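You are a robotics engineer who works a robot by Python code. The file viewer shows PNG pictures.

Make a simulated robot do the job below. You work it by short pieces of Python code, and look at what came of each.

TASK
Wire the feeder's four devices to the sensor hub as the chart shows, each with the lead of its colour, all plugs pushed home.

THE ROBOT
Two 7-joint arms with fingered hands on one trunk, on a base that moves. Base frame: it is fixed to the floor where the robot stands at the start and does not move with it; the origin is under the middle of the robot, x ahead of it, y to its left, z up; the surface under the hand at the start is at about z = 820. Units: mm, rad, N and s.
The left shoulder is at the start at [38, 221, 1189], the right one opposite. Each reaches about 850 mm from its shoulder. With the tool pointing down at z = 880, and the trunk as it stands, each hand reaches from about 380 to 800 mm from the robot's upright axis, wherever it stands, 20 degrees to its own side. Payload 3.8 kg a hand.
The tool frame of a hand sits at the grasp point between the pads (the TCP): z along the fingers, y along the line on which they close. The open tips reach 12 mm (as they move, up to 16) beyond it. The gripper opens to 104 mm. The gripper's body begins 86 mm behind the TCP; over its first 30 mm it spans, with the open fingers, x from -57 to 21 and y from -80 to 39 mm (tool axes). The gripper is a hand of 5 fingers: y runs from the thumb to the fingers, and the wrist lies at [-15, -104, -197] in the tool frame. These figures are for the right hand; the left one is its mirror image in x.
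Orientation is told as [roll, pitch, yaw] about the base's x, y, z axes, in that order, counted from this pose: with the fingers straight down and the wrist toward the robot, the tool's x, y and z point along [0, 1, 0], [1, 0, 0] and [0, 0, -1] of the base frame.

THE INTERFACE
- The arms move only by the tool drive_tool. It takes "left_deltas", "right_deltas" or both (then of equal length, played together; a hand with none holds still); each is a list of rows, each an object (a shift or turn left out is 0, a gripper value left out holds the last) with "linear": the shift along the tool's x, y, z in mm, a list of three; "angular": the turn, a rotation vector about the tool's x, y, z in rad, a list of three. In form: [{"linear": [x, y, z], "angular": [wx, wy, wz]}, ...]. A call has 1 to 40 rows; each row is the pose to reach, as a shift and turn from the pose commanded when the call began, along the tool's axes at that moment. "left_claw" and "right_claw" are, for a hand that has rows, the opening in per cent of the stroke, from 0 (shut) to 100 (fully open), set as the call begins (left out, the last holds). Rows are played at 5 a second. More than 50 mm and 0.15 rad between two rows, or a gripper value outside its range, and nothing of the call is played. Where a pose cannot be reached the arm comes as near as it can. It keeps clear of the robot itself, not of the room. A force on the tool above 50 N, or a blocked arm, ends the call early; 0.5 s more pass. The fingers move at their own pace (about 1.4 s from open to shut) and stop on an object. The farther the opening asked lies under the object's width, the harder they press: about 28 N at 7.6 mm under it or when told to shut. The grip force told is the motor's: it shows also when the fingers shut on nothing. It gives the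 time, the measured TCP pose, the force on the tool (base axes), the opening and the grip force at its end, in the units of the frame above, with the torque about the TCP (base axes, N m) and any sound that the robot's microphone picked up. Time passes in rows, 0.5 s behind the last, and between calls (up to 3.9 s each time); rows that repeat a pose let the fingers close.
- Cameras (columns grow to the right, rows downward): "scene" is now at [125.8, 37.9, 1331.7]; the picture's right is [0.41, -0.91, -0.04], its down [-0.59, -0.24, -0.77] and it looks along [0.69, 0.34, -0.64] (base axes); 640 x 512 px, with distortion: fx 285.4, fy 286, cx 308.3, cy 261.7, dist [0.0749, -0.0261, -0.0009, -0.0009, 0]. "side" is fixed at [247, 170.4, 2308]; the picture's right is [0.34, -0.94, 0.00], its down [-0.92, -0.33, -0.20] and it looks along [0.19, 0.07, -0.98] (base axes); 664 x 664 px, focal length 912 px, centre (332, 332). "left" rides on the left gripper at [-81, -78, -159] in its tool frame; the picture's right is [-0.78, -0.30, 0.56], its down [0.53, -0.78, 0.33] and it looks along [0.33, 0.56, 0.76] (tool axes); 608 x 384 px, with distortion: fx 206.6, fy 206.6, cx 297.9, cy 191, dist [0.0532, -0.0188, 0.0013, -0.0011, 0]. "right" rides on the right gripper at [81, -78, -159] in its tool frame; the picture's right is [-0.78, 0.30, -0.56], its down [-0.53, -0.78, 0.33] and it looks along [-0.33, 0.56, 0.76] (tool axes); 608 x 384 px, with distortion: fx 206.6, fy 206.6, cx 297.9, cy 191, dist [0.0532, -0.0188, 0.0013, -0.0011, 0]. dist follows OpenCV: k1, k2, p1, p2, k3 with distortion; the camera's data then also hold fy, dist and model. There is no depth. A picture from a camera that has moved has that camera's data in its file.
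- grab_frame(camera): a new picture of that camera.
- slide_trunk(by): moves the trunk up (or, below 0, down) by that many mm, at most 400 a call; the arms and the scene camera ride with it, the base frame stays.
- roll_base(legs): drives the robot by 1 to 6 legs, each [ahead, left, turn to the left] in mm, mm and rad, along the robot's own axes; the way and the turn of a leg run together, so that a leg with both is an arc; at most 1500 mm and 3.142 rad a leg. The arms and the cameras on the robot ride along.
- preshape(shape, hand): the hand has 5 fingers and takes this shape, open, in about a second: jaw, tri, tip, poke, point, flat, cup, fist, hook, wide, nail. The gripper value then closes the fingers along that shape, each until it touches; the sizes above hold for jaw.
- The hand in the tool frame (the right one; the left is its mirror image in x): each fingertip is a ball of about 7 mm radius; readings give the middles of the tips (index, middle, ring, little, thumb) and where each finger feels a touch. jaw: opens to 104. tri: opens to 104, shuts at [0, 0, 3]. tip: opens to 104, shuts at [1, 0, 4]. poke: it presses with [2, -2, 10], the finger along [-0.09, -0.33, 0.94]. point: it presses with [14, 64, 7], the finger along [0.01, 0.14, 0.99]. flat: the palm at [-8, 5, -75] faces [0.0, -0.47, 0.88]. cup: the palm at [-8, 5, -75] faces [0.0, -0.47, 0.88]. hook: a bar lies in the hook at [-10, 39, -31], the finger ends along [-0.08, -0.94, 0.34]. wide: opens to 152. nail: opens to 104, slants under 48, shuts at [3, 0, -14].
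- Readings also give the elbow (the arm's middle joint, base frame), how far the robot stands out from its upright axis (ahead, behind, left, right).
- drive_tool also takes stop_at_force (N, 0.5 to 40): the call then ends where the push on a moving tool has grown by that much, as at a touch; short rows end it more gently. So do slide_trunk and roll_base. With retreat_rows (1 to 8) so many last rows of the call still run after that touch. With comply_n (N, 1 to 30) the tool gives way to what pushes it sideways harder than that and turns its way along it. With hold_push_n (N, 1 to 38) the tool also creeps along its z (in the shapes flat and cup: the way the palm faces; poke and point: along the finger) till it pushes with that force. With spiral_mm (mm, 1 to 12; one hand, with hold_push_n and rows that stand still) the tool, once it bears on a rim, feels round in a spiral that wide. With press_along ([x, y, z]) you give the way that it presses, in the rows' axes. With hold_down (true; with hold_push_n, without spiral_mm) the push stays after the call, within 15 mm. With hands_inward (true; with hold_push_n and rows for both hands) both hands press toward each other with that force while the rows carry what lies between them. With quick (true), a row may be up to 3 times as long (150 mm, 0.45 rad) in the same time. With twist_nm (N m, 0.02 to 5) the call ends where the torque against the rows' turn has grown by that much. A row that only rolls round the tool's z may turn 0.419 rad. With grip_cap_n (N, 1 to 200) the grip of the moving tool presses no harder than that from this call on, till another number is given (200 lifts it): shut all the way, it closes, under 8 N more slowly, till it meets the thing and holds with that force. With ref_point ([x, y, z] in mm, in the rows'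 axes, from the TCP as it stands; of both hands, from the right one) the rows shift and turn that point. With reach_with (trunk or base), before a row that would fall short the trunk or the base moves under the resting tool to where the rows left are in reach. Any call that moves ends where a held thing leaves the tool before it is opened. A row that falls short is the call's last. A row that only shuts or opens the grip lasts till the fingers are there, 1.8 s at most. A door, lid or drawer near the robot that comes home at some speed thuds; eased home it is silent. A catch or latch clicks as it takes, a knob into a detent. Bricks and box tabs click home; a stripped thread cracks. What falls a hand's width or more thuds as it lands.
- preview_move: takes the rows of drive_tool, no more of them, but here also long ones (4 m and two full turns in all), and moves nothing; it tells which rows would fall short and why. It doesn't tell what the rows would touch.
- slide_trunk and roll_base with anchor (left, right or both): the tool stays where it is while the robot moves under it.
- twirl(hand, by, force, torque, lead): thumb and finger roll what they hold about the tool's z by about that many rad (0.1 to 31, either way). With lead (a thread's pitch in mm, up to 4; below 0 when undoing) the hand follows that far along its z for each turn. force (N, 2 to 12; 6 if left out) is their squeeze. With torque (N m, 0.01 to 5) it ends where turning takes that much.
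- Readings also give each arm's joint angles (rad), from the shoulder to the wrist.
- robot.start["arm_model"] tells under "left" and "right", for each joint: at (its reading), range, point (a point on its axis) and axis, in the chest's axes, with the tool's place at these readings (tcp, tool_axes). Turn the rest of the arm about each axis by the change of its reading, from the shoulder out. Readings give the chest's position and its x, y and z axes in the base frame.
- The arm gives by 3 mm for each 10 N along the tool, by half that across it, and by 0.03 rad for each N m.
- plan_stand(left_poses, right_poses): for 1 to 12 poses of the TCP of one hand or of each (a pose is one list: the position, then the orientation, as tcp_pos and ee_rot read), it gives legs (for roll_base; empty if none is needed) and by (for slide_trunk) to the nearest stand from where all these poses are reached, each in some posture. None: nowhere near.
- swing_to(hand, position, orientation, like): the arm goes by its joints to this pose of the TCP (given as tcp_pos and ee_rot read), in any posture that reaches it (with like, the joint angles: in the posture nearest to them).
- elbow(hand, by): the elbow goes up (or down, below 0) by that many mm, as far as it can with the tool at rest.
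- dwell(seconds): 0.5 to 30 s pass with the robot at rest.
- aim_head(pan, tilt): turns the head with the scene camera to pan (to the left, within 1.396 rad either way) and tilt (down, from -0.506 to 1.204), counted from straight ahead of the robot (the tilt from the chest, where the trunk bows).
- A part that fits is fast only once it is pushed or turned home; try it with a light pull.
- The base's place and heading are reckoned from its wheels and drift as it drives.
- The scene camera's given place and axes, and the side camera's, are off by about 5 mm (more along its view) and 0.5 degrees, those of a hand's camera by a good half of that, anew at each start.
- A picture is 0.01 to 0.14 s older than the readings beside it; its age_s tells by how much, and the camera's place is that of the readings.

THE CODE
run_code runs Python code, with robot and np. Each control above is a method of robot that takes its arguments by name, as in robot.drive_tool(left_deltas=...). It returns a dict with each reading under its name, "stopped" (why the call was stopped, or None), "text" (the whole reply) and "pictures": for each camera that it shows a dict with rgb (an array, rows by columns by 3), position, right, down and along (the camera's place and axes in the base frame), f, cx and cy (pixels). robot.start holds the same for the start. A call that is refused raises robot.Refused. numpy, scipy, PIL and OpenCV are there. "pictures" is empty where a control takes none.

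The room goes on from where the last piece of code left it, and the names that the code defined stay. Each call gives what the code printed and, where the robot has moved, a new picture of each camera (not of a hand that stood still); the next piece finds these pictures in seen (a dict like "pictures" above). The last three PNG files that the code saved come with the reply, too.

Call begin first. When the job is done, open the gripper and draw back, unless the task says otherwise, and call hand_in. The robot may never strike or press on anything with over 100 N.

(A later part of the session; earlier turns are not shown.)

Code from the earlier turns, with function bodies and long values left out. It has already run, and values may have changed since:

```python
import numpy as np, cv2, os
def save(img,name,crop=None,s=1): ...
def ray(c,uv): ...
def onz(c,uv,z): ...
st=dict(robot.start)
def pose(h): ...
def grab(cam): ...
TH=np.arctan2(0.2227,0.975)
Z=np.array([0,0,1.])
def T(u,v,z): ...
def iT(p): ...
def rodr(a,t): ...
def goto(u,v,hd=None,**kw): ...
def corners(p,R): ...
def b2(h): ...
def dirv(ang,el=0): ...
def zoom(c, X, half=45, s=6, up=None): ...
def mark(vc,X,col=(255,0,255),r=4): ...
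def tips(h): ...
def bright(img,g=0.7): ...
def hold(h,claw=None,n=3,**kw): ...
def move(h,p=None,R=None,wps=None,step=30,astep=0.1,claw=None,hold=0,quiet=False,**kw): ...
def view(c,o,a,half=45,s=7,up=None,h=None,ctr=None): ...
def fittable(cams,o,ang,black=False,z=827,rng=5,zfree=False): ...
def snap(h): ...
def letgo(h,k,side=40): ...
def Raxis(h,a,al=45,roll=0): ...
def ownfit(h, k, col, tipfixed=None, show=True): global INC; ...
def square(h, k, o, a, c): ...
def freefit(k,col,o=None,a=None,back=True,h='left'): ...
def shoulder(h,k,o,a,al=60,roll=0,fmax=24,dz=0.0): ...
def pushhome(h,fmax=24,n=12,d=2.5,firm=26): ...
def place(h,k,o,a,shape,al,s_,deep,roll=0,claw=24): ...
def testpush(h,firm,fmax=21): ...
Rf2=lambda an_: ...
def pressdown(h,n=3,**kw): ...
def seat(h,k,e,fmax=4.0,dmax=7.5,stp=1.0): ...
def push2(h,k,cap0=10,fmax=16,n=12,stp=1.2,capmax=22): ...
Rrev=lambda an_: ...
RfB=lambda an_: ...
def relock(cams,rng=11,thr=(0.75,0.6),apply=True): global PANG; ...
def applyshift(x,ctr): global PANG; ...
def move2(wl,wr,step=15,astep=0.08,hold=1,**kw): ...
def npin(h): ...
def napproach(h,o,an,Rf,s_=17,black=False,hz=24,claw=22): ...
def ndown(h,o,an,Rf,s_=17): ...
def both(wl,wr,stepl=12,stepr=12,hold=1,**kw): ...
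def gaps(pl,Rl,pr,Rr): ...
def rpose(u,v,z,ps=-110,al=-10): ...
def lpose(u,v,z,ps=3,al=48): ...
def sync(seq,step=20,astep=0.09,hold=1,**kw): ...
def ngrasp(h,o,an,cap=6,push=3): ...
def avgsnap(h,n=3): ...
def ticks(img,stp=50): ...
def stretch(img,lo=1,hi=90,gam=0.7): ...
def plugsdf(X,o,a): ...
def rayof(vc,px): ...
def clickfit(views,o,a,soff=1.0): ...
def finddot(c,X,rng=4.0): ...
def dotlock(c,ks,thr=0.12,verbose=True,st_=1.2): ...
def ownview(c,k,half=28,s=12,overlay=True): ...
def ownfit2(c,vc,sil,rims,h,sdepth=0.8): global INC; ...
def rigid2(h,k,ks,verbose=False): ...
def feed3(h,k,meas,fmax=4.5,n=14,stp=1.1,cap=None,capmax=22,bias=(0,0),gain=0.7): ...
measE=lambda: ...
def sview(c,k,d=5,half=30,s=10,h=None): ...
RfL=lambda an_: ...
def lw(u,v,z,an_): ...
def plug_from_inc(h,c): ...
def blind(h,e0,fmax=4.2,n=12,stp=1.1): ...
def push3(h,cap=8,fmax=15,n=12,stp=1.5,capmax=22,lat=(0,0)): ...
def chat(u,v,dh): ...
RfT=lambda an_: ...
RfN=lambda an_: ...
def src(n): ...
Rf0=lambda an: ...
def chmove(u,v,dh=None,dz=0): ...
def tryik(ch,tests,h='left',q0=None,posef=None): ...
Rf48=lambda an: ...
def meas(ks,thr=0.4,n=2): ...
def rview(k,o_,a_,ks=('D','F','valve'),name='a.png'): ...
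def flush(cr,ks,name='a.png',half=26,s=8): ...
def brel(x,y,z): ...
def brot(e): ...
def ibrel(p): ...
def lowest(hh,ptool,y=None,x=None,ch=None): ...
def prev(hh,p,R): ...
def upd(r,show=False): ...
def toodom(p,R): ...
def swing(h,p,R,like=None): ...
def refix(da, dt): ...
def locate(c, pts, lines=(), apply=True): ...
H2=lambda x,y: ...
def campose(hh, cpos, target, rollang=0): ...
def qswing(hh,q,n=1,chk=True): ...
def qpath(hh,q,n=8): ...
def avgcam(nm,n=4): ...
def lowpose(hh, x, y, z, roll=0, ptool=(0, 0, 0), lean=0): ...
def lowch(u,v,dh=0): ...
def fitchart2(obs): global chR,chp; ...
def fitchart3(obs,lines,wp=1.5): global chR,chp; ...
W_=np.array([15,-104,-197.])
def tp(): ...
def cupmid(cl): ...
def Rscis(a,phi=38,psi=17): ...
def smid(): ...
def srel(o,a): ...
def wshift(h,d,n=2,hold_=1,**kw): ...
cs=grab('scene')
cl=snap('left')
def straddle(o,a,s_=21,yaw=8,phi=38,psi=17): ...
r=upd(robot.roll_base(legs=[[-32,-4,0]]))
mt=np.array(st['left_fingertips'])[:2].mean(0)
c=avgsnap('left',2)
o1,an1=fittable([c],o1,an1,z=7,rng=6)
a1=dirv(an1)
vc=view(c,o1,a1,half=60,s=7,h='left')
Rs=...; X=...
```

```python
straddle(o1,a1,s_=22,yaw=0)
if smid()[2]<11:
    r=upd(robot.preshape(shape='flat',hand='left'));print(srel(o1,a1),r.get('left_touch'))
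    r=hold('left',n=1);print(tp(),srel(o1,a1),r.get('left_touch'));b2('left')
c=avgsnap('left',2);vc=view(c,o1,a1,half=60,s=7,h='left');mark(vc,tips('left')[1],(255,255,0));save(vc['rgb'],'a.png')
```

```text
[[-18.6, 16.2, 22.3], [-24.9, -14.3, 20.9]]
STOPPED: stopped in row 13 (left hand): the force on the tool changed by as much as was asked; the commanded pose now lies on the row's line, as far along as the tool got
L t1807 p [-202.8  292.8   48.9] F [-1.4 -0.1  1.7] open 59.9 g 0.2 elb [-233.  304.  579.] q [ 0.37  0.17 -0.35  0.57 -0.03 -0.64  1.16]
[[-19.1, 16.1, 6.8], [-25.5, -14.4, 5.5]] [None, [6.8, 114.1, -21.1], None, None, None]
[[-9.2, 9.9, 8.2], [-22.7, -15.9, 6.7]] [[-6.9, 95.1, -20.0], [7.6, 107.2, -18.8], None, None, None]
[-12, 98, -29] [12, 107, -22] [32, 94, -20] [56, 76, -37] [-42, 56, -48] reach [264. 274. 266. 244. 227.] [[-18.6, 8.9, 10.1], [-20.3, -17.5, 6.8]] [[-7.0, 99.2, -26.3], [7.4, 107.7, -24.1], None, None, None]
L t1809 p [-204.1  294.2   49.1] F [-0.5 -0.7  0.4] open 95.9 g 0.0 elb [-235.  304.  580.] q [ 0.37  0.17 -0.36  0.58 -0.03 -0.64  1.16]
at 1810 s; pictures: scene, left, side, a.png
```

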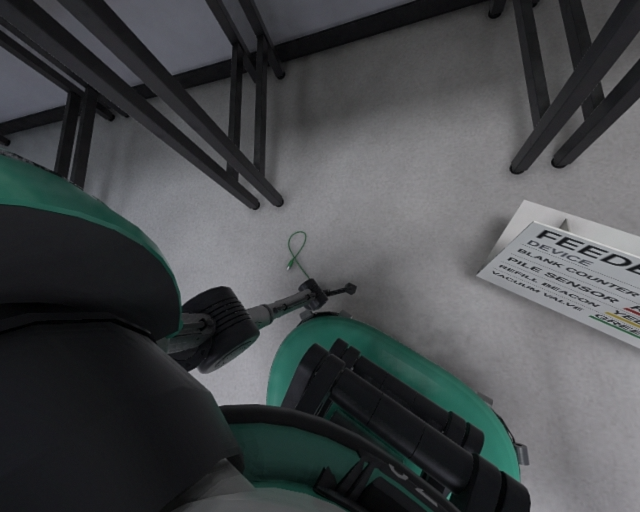

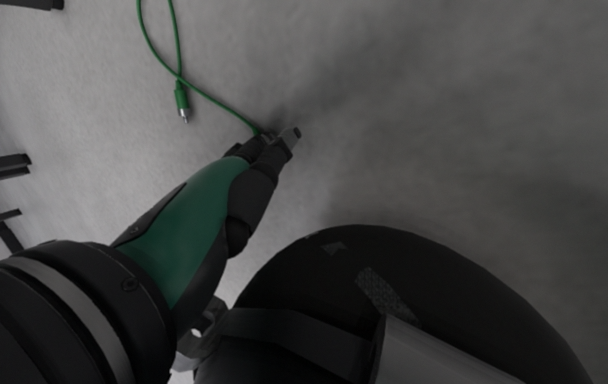

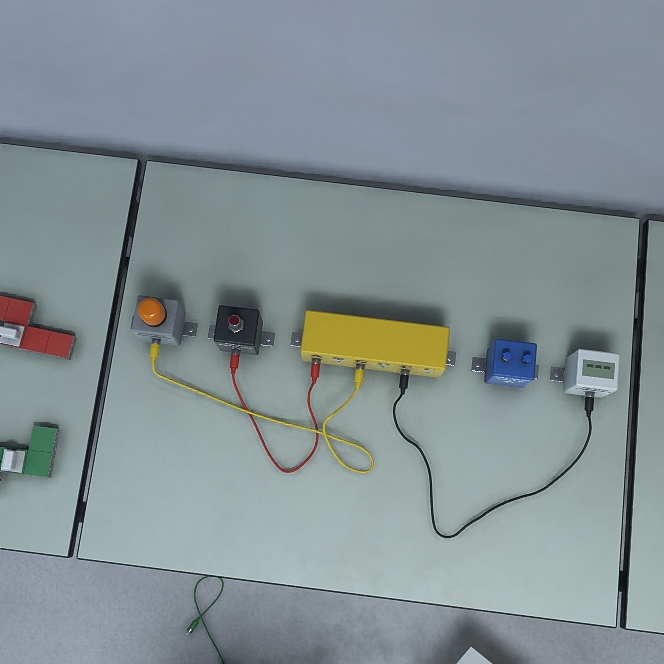

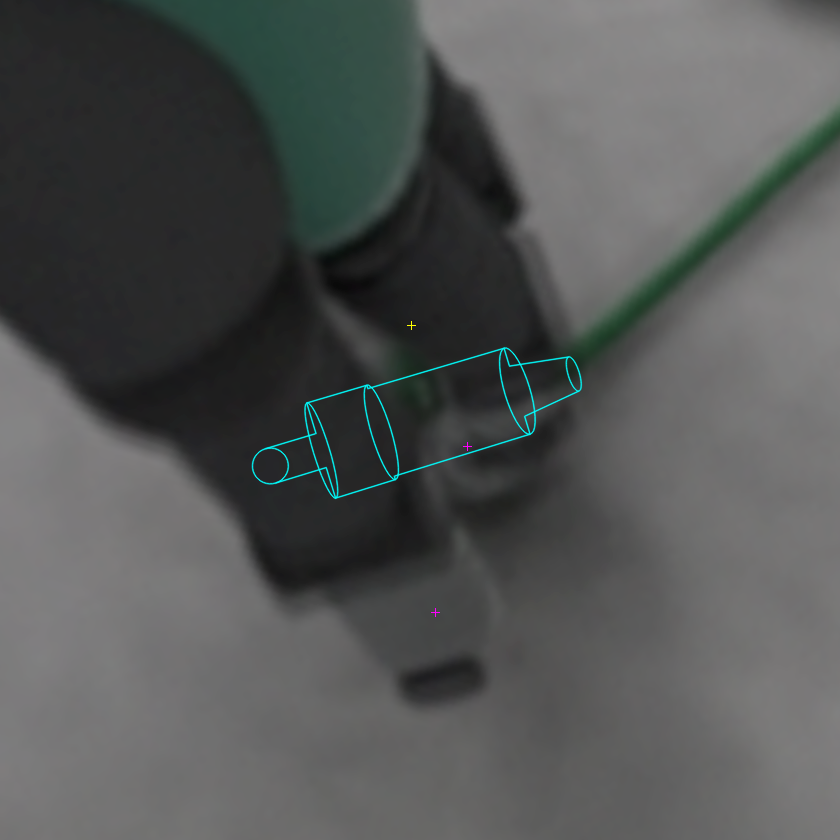

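```python
wshift('left',-Z*1,n=1)
r=upd(robot.preshape(shape='hook',hand='left'));print(tp(),srel(o1,a1),r.get('left_touch'),r.get('heard'))
c=avgsnap('left',2);vc=zoom(c,smid(),70,6);mark(vc,tips('left')[:2]);save(bright(vc['rgb'],0.8),'a.png')
```

```text
[-8, 35, -16] [10, 42, -8] [27, 34, -14] [47, 26, -29] [-49, 48, -42] reach [230. 238. 229. 215. 227.] [[38.1, 15.6, 37.5], [37.8, -4.1, 33.2]] None None
at 1814 s; pictures: scene, left, side, a.png
```

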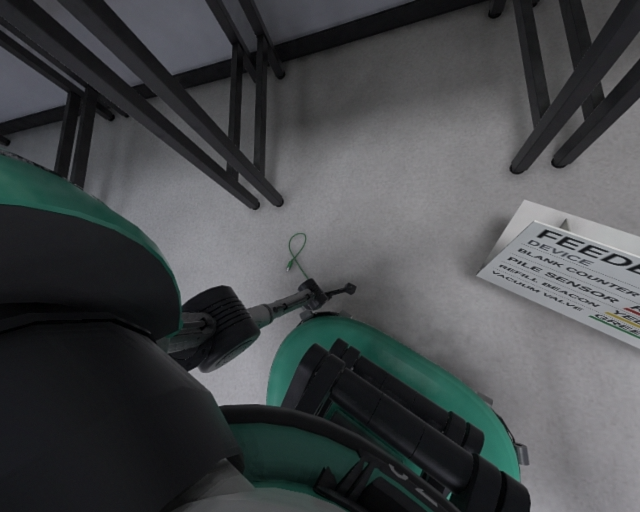

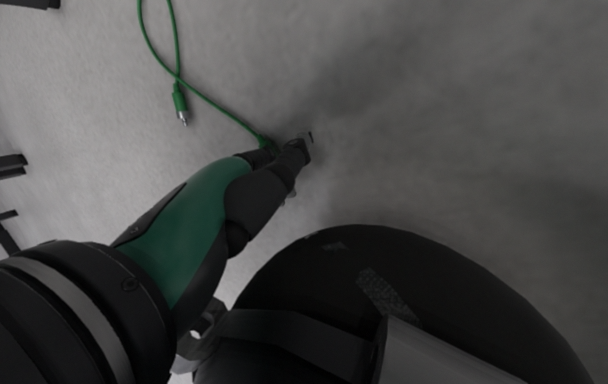

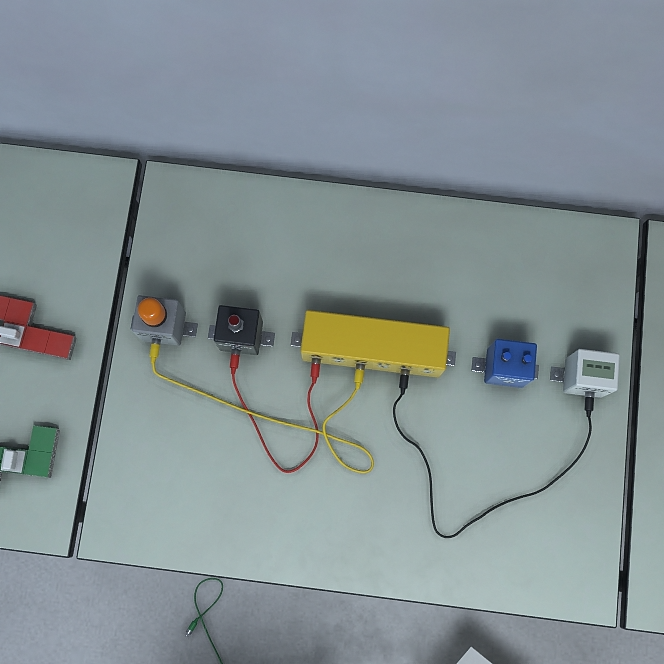

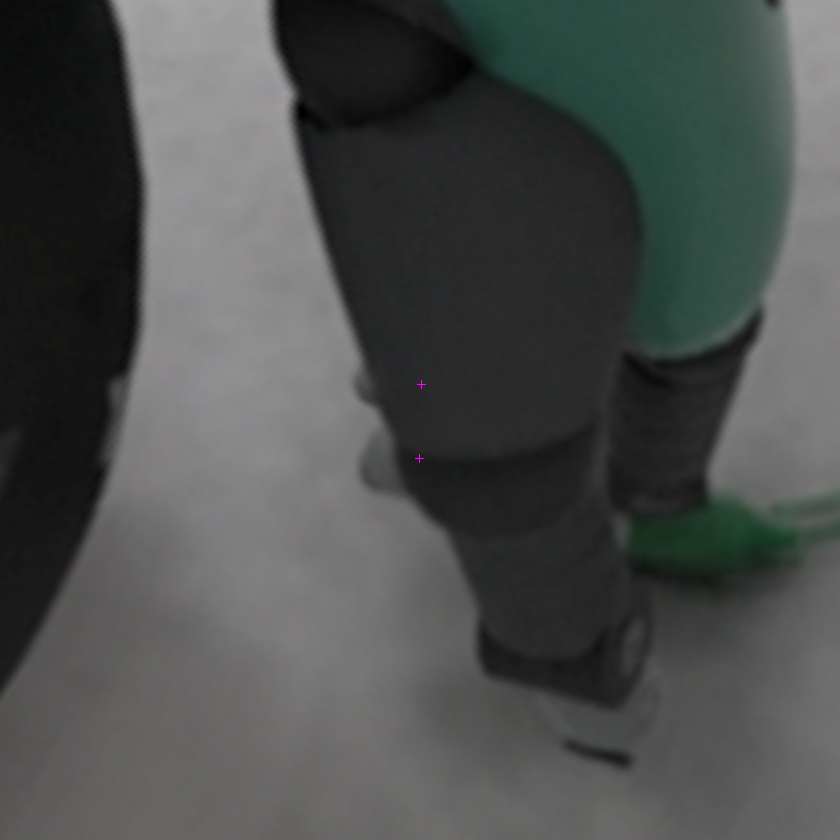

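```python
wshift('left',Z*55,n=4)
upd(robot.preshape(shape='cup',hand='left'));hold('left',n=2)
c=avgsnap('left',2);save(bright(c['rgb'],0.8),'b.png',s=2)
o2,an2=fittable([c],o1+a1*12,an1,z=7,rng=10);a2=dirv(an2);print(ibrel(o2-a2*21).round())
vc=view(c,o2,a2,half=60,s=7,h='left');mark(vc,tips('left')[1],(255,255,0));save(vc['rgb'],'a.png')
```

```text
fit [-147.1  300.2    7. ] ang -153.9 score 0.29 shift [ -5.53 -13.9    4.82]
[220. 317.   7.]
at 1822 s; pictures: scene, left, side, b.png, a.png
```

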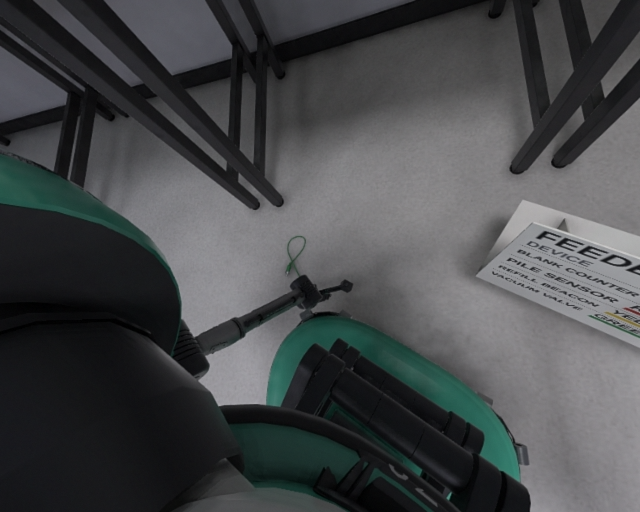

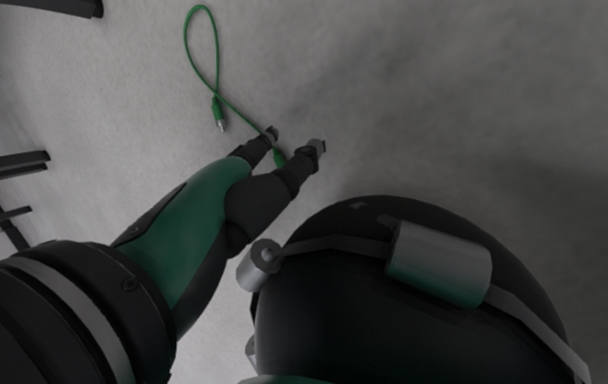

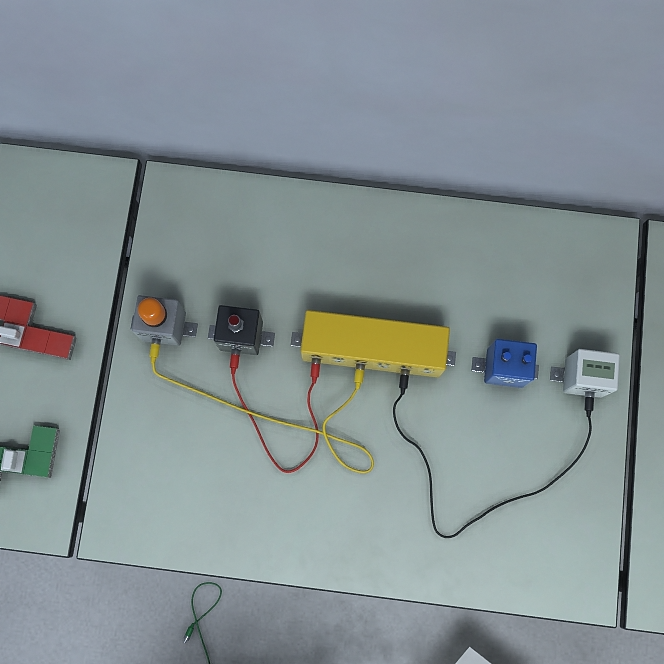

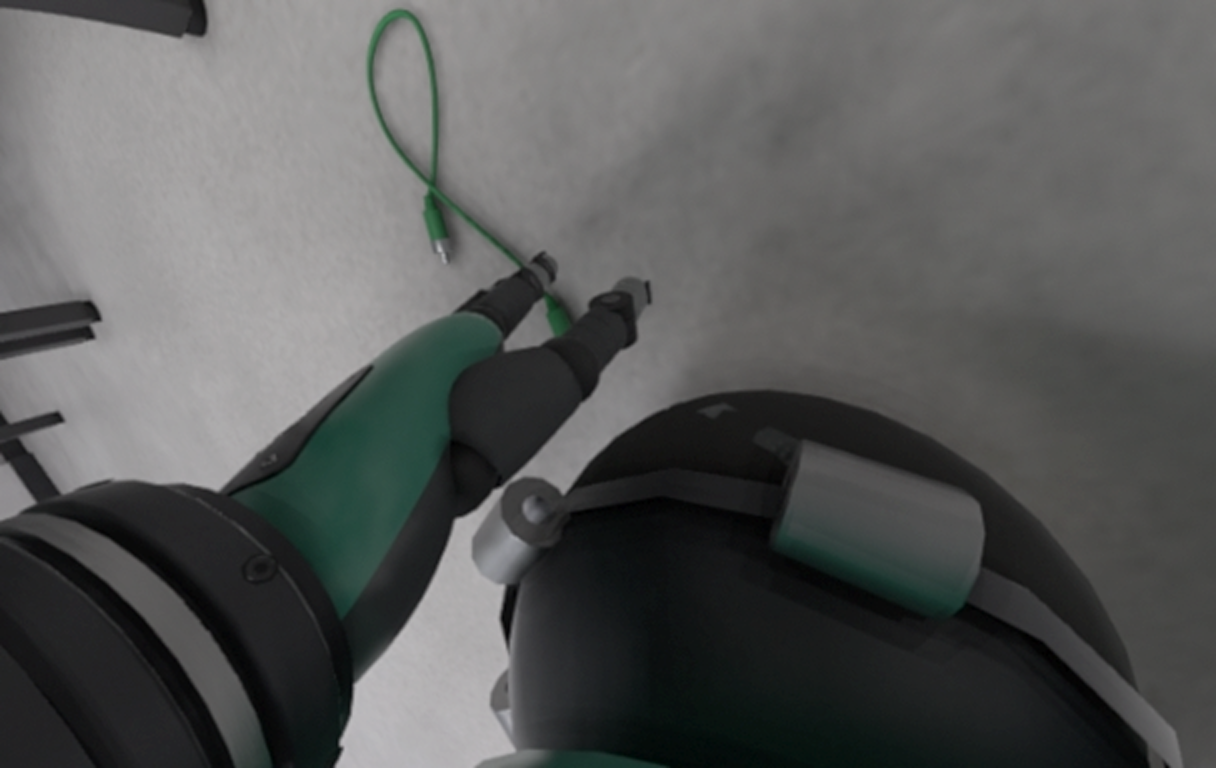

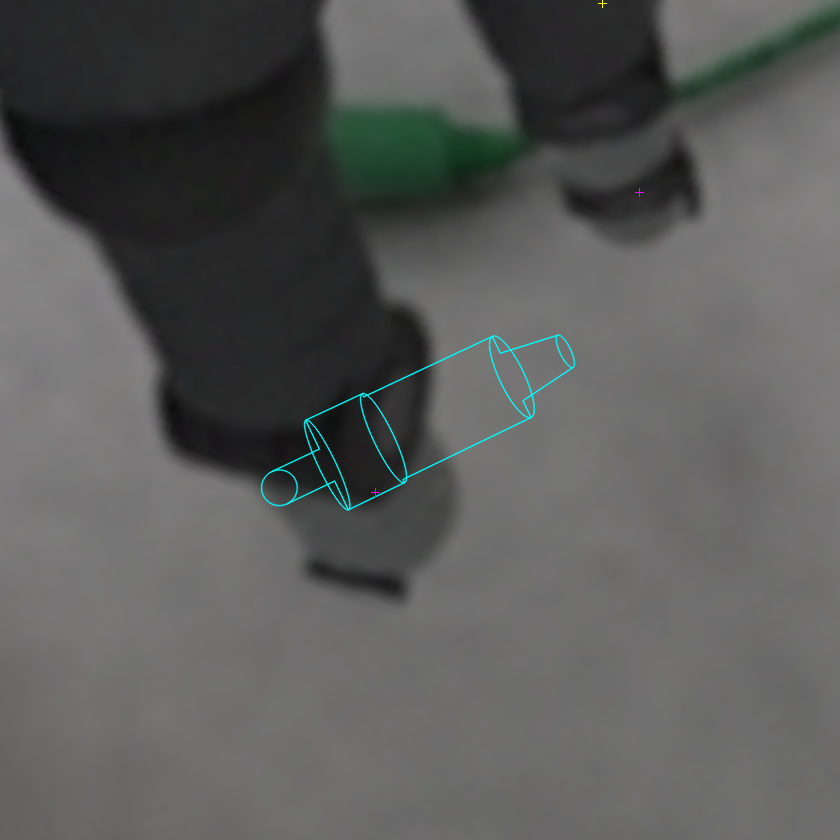

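```python
p,R=lowpose('left',200,420,110,0.4,cupmid(100))
move('left',p,R,step=20,astep=0.08,hold=1,stop_at_force=8)
c=avgsnap('left',2);save(bright(c['rgb'],0.8),'b.png',s=2)
```

```text
L t1828 p [-184.8  417.8  161.9] F [-0.5  0.1  0.2] open 58.5 g 0.1 elb [-256.  467.  659.] q [-0.11  0.62 -0.34  1.38  0.21 -0.86  0.8 ]
at 1828 s; pictures: scene, left, side, b.png
```

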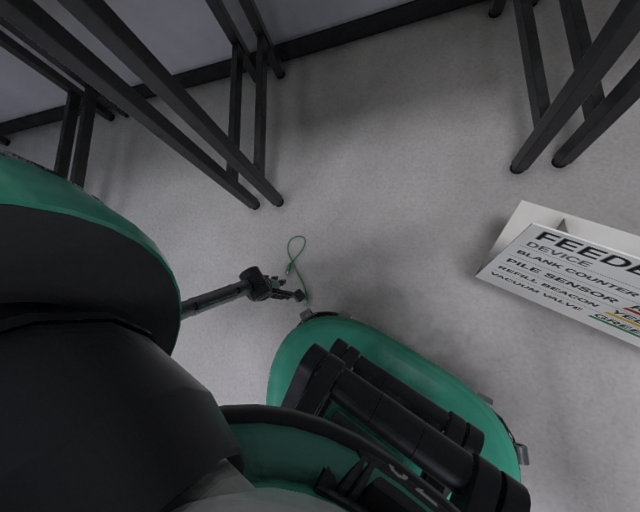

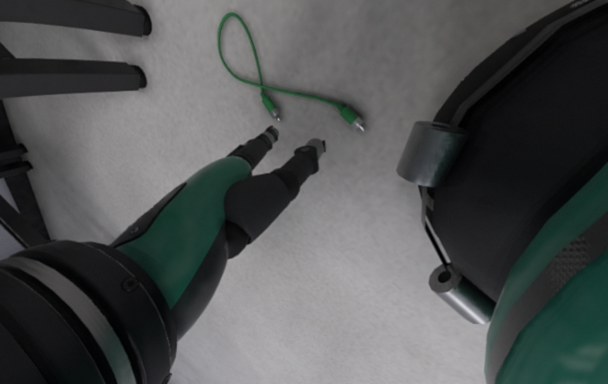

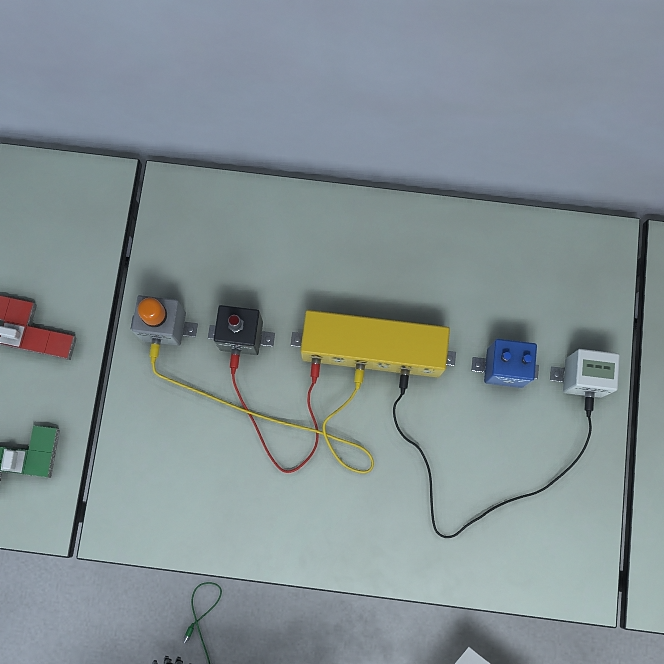

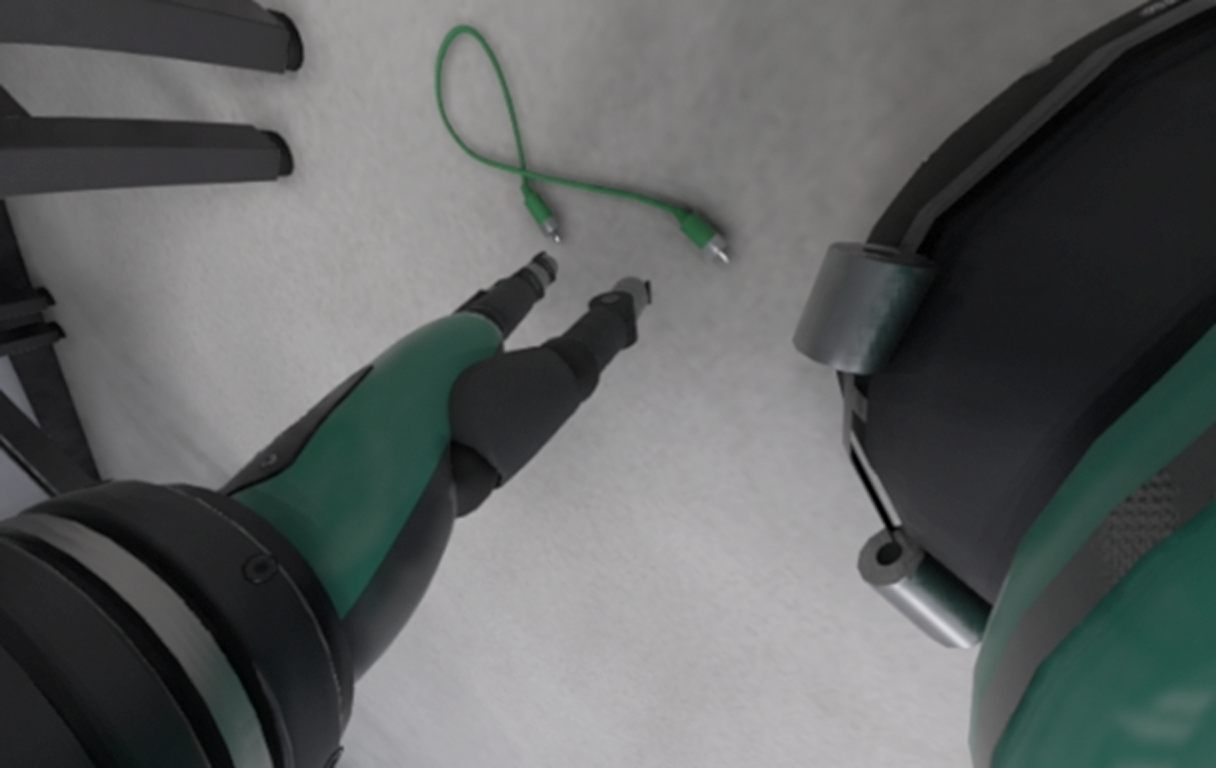

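```python
def floorfit(c,pf,pb,rng=3):
    o=onz(c,pf,7);b=onz(c,pb,7);a=iT(o-b);o,an=fittable([c],o,np.arctan2(a[1],a[0]),z=7,rng=rng);return o,an,dirv(an)
o1,an1,a1=floorfit(c,H2(720,250),H2(678,212))
o2,an2,a2=floorfit(c,H2(553,231),H2(525,185))
save(np.hstack([view(c,o1,a1,half=45,s=6)['rgb'],view(c,o2,a2,half=45,s=6)['rgb']]),'a.png')
x,y,h0=st['robot x, y, heading'];print(iT([x,y,0]),np.degrees(h0-TH))
print([ibrel(T(*q)).round().tolist() for q in corners(*pose('right'))],ibrel(pose('right')[0]))
```

```text
fit [-155.6  354.9    7. ] ang -182.6 score 0.75 shift [ 1.17  0.65 -1.01]
fit [-49.9 425.8   7. ] ang 162.6 score 0.69 shift [1.09 0.7  0.32]
[-479.56  149.9     0.  ] -30.864142870447367
[[439.0, -47.0, 171.0], [431.0, -468.0, 176.0], [622.0, -49.0, 228.0], [614.0, -471.0, 234.0], [505.0, -44.0, 466.0], [498.0, -465.0, 471.0]] [ 494.09 -257.04  425.  ]
at 1828 s; pictures: a.png
```

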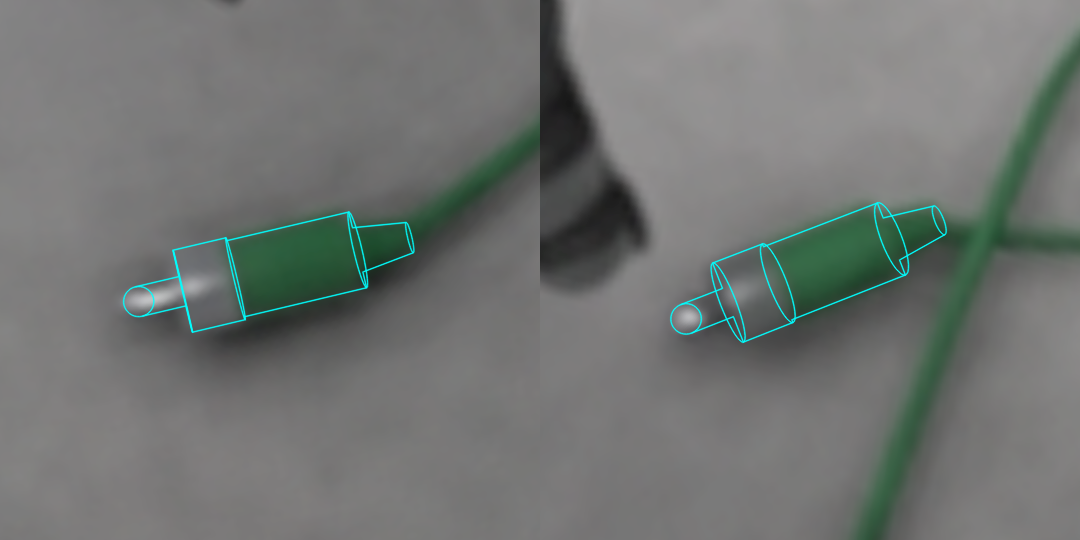

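```python
goto(-431,56,hd=TH-np.radians(10))
def hover(o,a,z=62,phi=38,psi=17,back=27):
    X=o-a*back;X[2]=z;Rs=Rscis(a,phi,psi);mt=np.array(st['left_fingertips'])[:2].mean(0)
    move('left',X-Rs@mt,Rs,step=15,astep=0.07,hold=1,stop_at_force=8)
hover(o1,a1,back=20,z=70)
c=avgsnap('left',2)
o1,an1=fittable([c],o1,an1,z=7,rng=8);a1=dirv(an1);print(ibrel(o1-a1*21).round())
vc=view(c,o1,a1,half=60,s=7,h='left');mark(vc,tips('left')[1],(255,255,0));save(vc['rgb'],'a.png')
mt=np.array(st['left_fingertips'])[:2].mean(0)
for phi,psi in ((38,17),(33,14),(33,5),(38,3),(45,0)):
    X=o1-a1*21;X[2]=3;Rs=Rscis(a1,phi,psi);p=X-Rs@mt;print(phi,psi,prev('left',p,Rs)[:120].split('\n')[0],'thumb',ibrel(p+Rs@[-2,-84,-15]).round(),'wr',ibrel(p+Rs@W_).round())
```

```text
> right_touch: [[7.0, 2.2, 2.5], [-10.3, -1.2, 3.3], [-26.6, -3.3, -0.8], [-40.8, -3.6, -14.7], [-0.4, -1.9, 3.1]]
  > stops so far: 1
base [-428.8    55.72    0.  ] 0.059877079338321954
L t1835 p [-236.1  349.4  115.2] F [ 1.1 -1.1  0. ] open 58.5 g 0.0 elb [-328.  381.  618.] q [ 0.03  0.44 -0.46  1.21 -0.12 -0.78  0.84]
fit [-159.1  357.5    7. ] ang -178.9 score 0.75 shift [-3.51  3.61  1.31]
[237. 346.   7.]
38 17 every row is in reach thumb [ 90. 288. 107.] wr [190. 278. 261.]
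33 14 every row is in reach thumb [ 81. 291.  94.] wr [166. 287. 257.]
33 5 every row is in reach thumb [ 77. 307.  96.] wr [157. 327. 261.]
38 3 every row is in reach thumb [ 85. 312. 110.] wr [178. 340. 267.]
45 0 every row is in reach thumb [ 98. 320. 129.] wr [207. 360. 271.]
at 1835 s; pictures: scene, right, left, side, a.png
```

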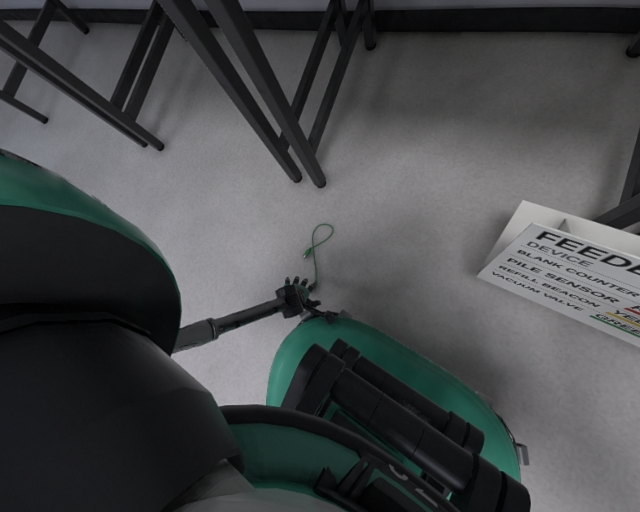

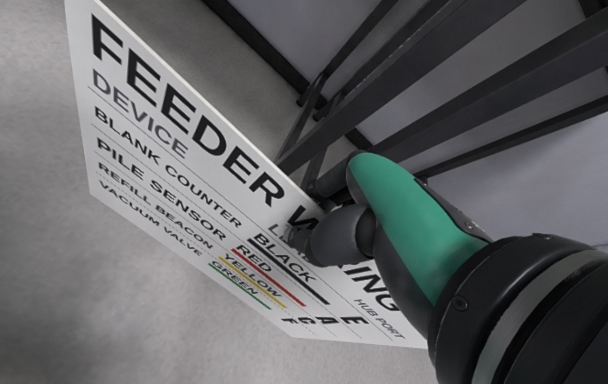

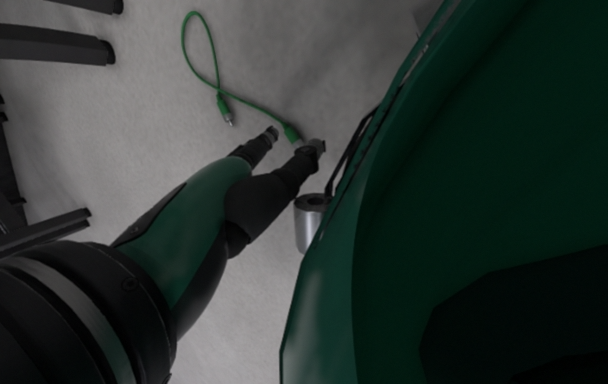

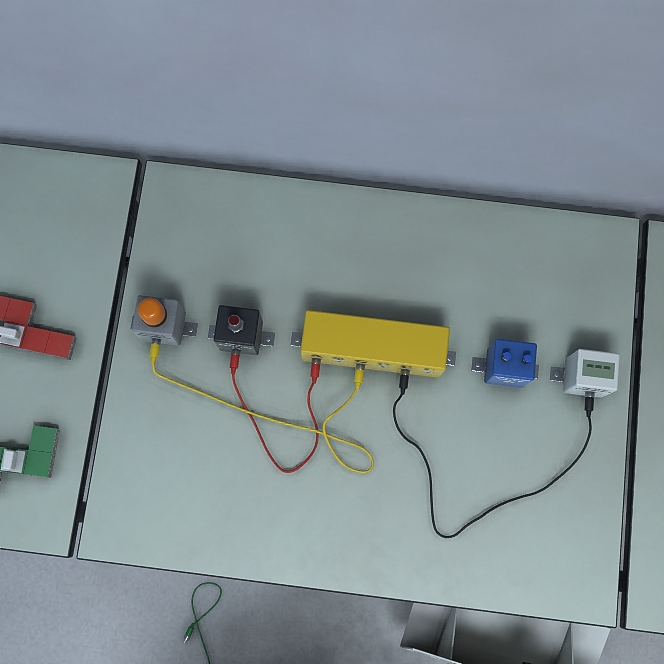

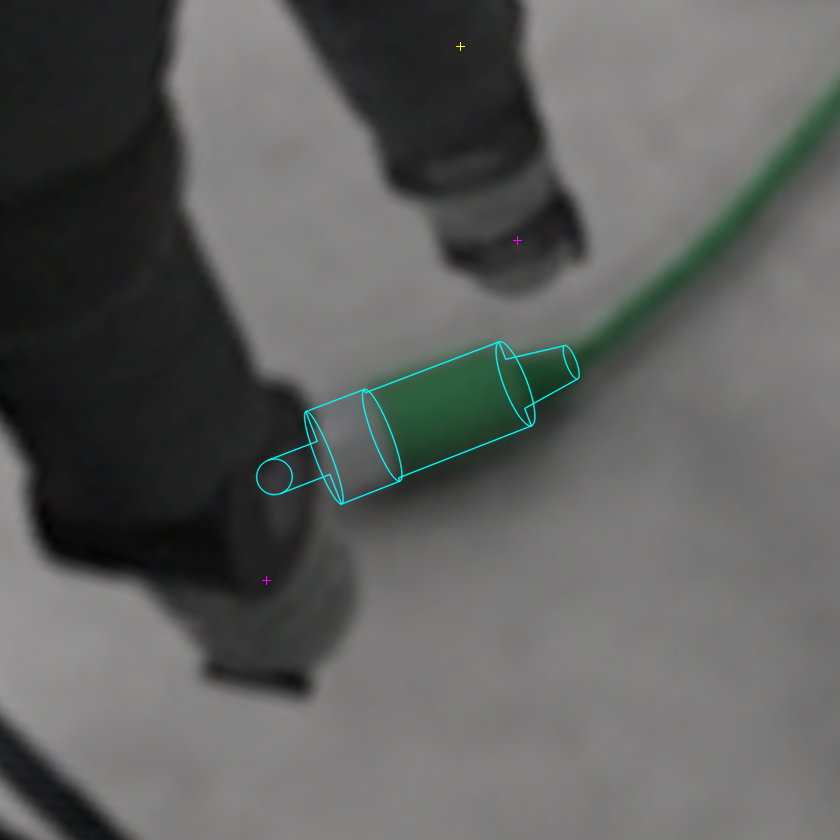

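```python
cA=c
n1=-np.cross(Z,a1)
Rs=Rscis(a1,35,5);X=o1-a1*21+n1*60;X[2]=70
move('left',X-Rs@mt,Rs,step=15,astep=0.07,hold=1,stop_at_force=8)
cB=avgsnap('left',2)
upd(robot.preshape(shape='wide',hand='left'));print(tp())
for dy in (0,15):
  for phi,psi in ((33,5),(35,5),(38,3)):
    X=o1-a1*21+n1*dy;X[2]=3;Rs=Rscis(a1,phi,psi);p=X-Rs@mt;print(dy,phi,psi,prev('left',p,Rs)[:160].split('\n')[0],'thumb',ibrel(p+Rs@[-2,-84,-15]).round(),'wr',ibrel(p+Rs@W_).round())
save(bright(cB['rgb'],0.8),'a.png',s=2)
```

```text
L t1838 p [-239.8  415.4  107.3] F [-0.8 -0.4  0.2] open 58.5 g 0.0 elb [-306.  424.  644.] q [ 0.04  0.65 -0.53  1.06  0.4  -0.37  0.61]
[-6, 83, -15] [11, 85, -13] [28, 84, -17] [47, 76, -37] [-4, -78, -9] reach [262. 264. 261. 243. 191.]
0 33 5 every row is in reach thumb [ 77. 307.  96.] wr [157. 327. 261.]
0 35 5 every row is in reach thumb [ 81. 307. 102.] wr [166. 328. 263.]
0 38 3 every row is in reach thumb [ 85. 312. 110.] wr [178. 340. 267.]
15 33 5 every row is in reach thumb [ 75. 321.  96.] wr [155. 341. 261.]
15 35 5 every row is in reach thumb [ 78. 322. 102.] wr [163. 343. 263.]
15 38 3 every row is in reach thumb [ 82. 327. 110.] wr [175. 355. 267.]
at 1839 s; pictures: scene, left, side, a.png
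```

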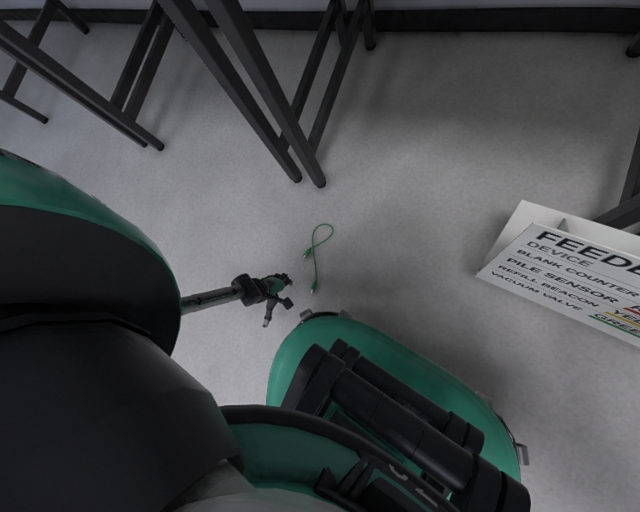

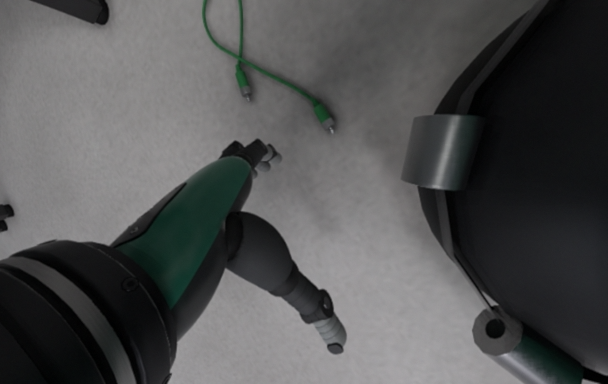

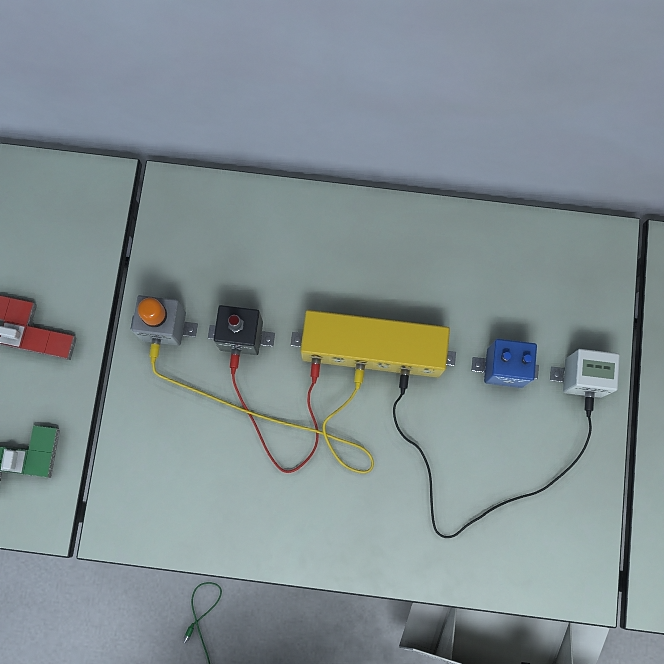

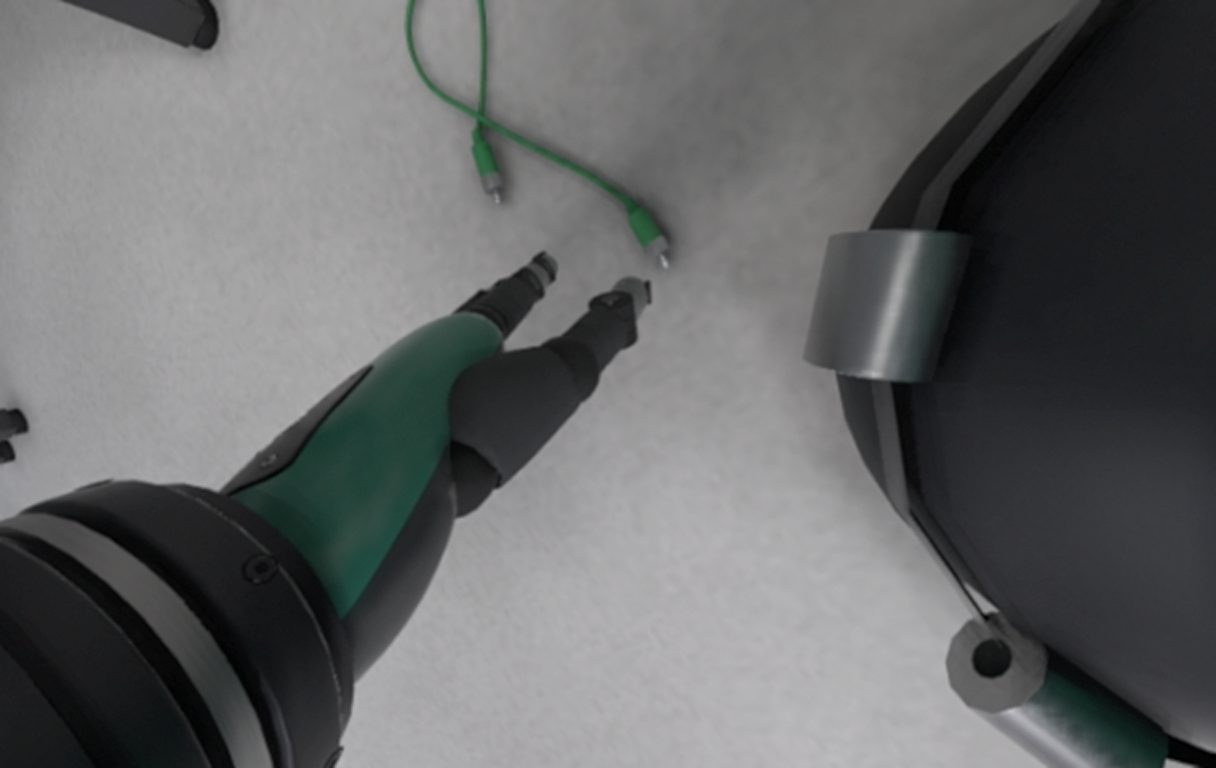

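```python
def tri2(obs):
    A=np.zeros((3,3));b=np.zeros(3)
    for c_,q in obs:
        o,v=ray(c_,q);v=v/np.linalg.norm(v);M=np.eye(3)-np.outer(v,v);A+=M;b+=M@o
    return np.linalg.solve(A,b)
print('roller',ibrel(tri2([(cA,(313,200)),(cB,H2(991,658))])).round())
upd(robot.preshape(shape='cup',hand='left'))
r=upd(robot.roll_base(legs=[[0,-12,0]]))
hover(o1,a1,z=62,phi=35,psi=6,back=22)
c=avgsnap('left',2)
o1,an1=fittable([c],o1,an1,z=7,rng=5);a1=dirv(an1);print(ibrel(o1-a1*21).round())
vc=view(c,o1,a1,half=60,s=7,h='left');mark(vc,tips('left')[1],(255,255,0));save(vc['rgb'],'a.png')
```

```text
roller [154. 269. 207.]
L t1844 p [-237.4  354.2  102.2] F [-0.2  0.4 -0.6] open 60.3 g 0.1 elb [-323.  384.  629.] q [ 0.03  0.52 -0.46  1.11  0.18 -0.48  0.7 ]
fit [-160.4  359.6    7. ] ang -180.3 score 0.63 shift [-1.22  1.76 -0.5 ]
[237. 359.   7.]
at 1844 s; pictures: scene, right, left, side, a.png
```

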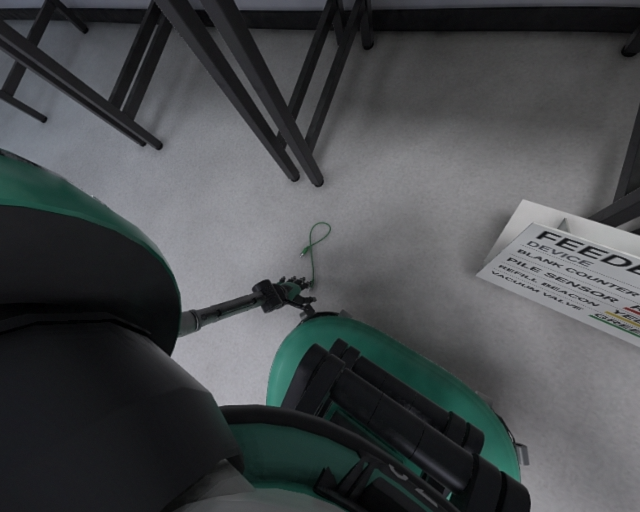

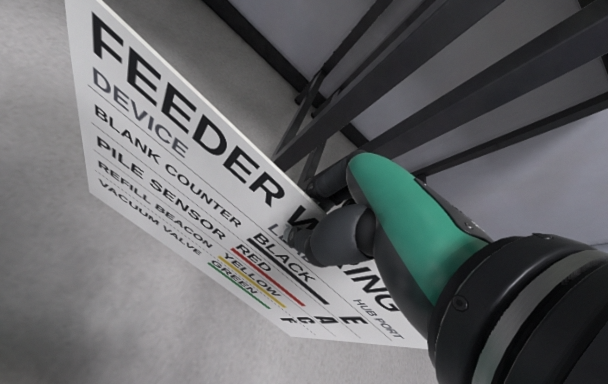

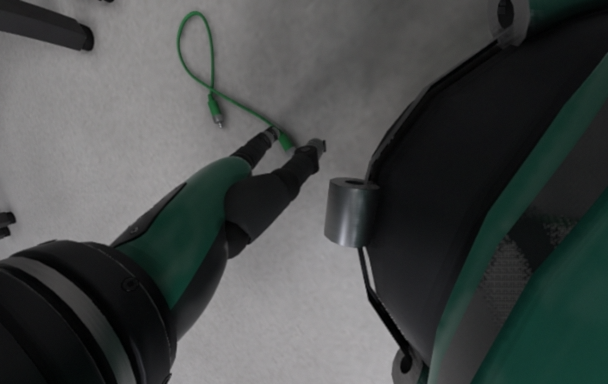

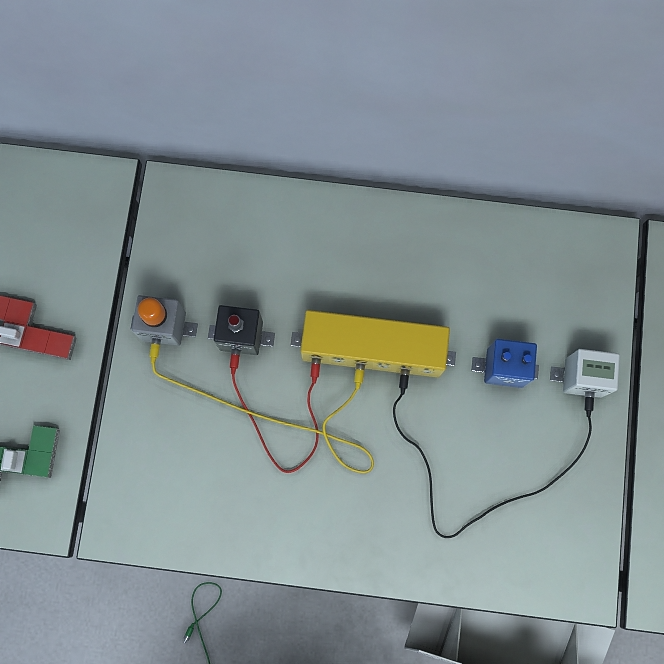

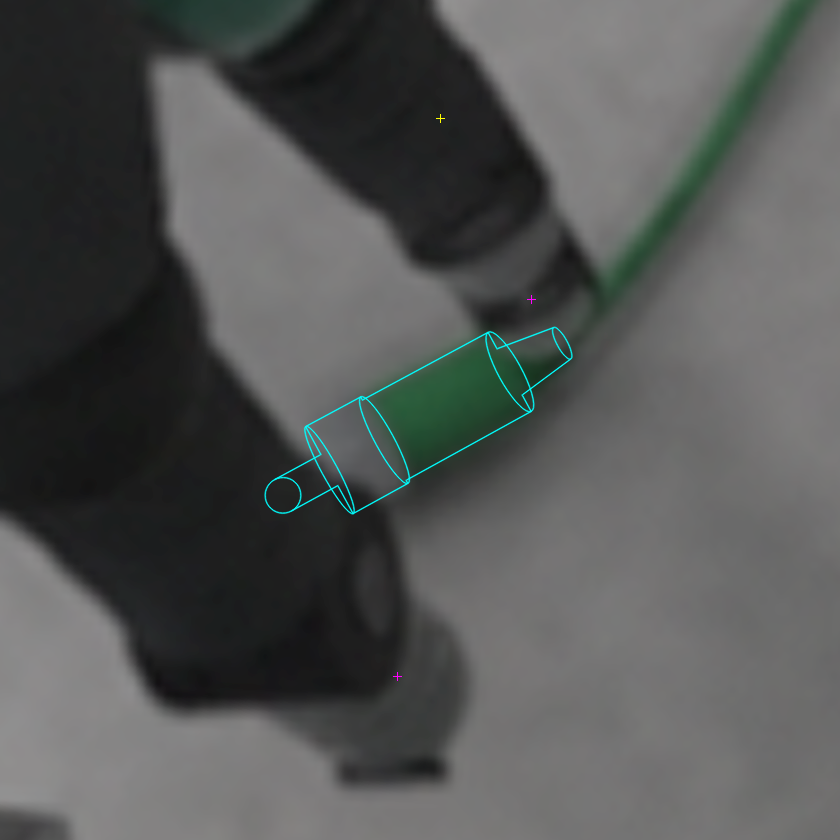

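```python
straddle(o1,a1,s_=25,yaw=0,phi=35,psi=6)
r=wshift('left',-Z*4,n=4,hold_=0,stop_at_force=6);b2('left');print(tp(),srel(o1,a1),r.get('left_touch'))
if smid()[2]<12:
    r=upd(robot.preshape(shape='wide',hand='left'));print(tp(),srel(o1,a1),r.get('left_touch'));b2('left')
c=avgsnap('left',2);vc=zoom(c,smid(),60,7);mark(vc,tips('left')[:2]);save(bright(vc['rgb'],0.8),'a.png')
```

```text
[[-20.3, 14.4, 24.6], [-27.0, -14.9, 18.2]]
[[-21.3, 14.4, 24.2], [-28.0, -14.9, 17.8]]
STOPPED: stopped in row 12 (left hand): the force on the tool changed by as much as was asked; the commanded pose now lies on the row's line, as far along as the tool got
L t1850 p [-234.2  357.9   48.1] F [-0.5 -0.6  0.7] open 60.3 g 0.0 elb [-267.  331.  596.] q [ 0.32  0.37 -0.59  0.56  0.32 -0.23  0.53]
[[-22.8, 15.5, 12.0], [-32.8, -15.0, 6.4]] [None, [9.0, 114.7, -20.8], None, None, None]
STOPPED: stopped in row 3 (left hand): the force on the tool changed by as much as was asked; the commanded pose now lies on the row's line, as far along as the tool got
L t1851 p [-233.7  358.4   45.9] F [-0.1 -1.8  3.9] open 58.8 g 0.0 elb [-268.  332.  592.] q [ 0.33  0.36 -0.59  0.54  0.31 -0.21  0.53]
[-19, 99, -27] [9, 109, -24] [38, 100, -27] [64, 76, -38] [-53, 40, -35] reach [267. 274. 267. 245. 227.] [[-23.4, 15.3, 10.4], [-29.6, -13.4, 5.4]] [None, [6.9, 113.4, -20.7], None, None, None]
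[-10, 83, -14] [13, 86, -15] [28, 86, -18] [48, 78, -38] [-4, -79, -8] reach [263. 263. 262. 244. 192.] [[-0.2, 6.9, 8.2], [-2.3, -15.9, 9.7]] [[-5.2, 84.2, -14.3], [7.5, 85.7, -15.5], None, None, None]
L t1852 p [-236.4  357.6   45.5] F [ 0.  -0.3  0.3] open 127.6 g 0.1 elb [-265.  331.  594.] q [ 0.33  0.36 -0.6   0.54  0.33 -0.22  0.52]
at 1852 s; pictures: scene, left, side, a.png
```

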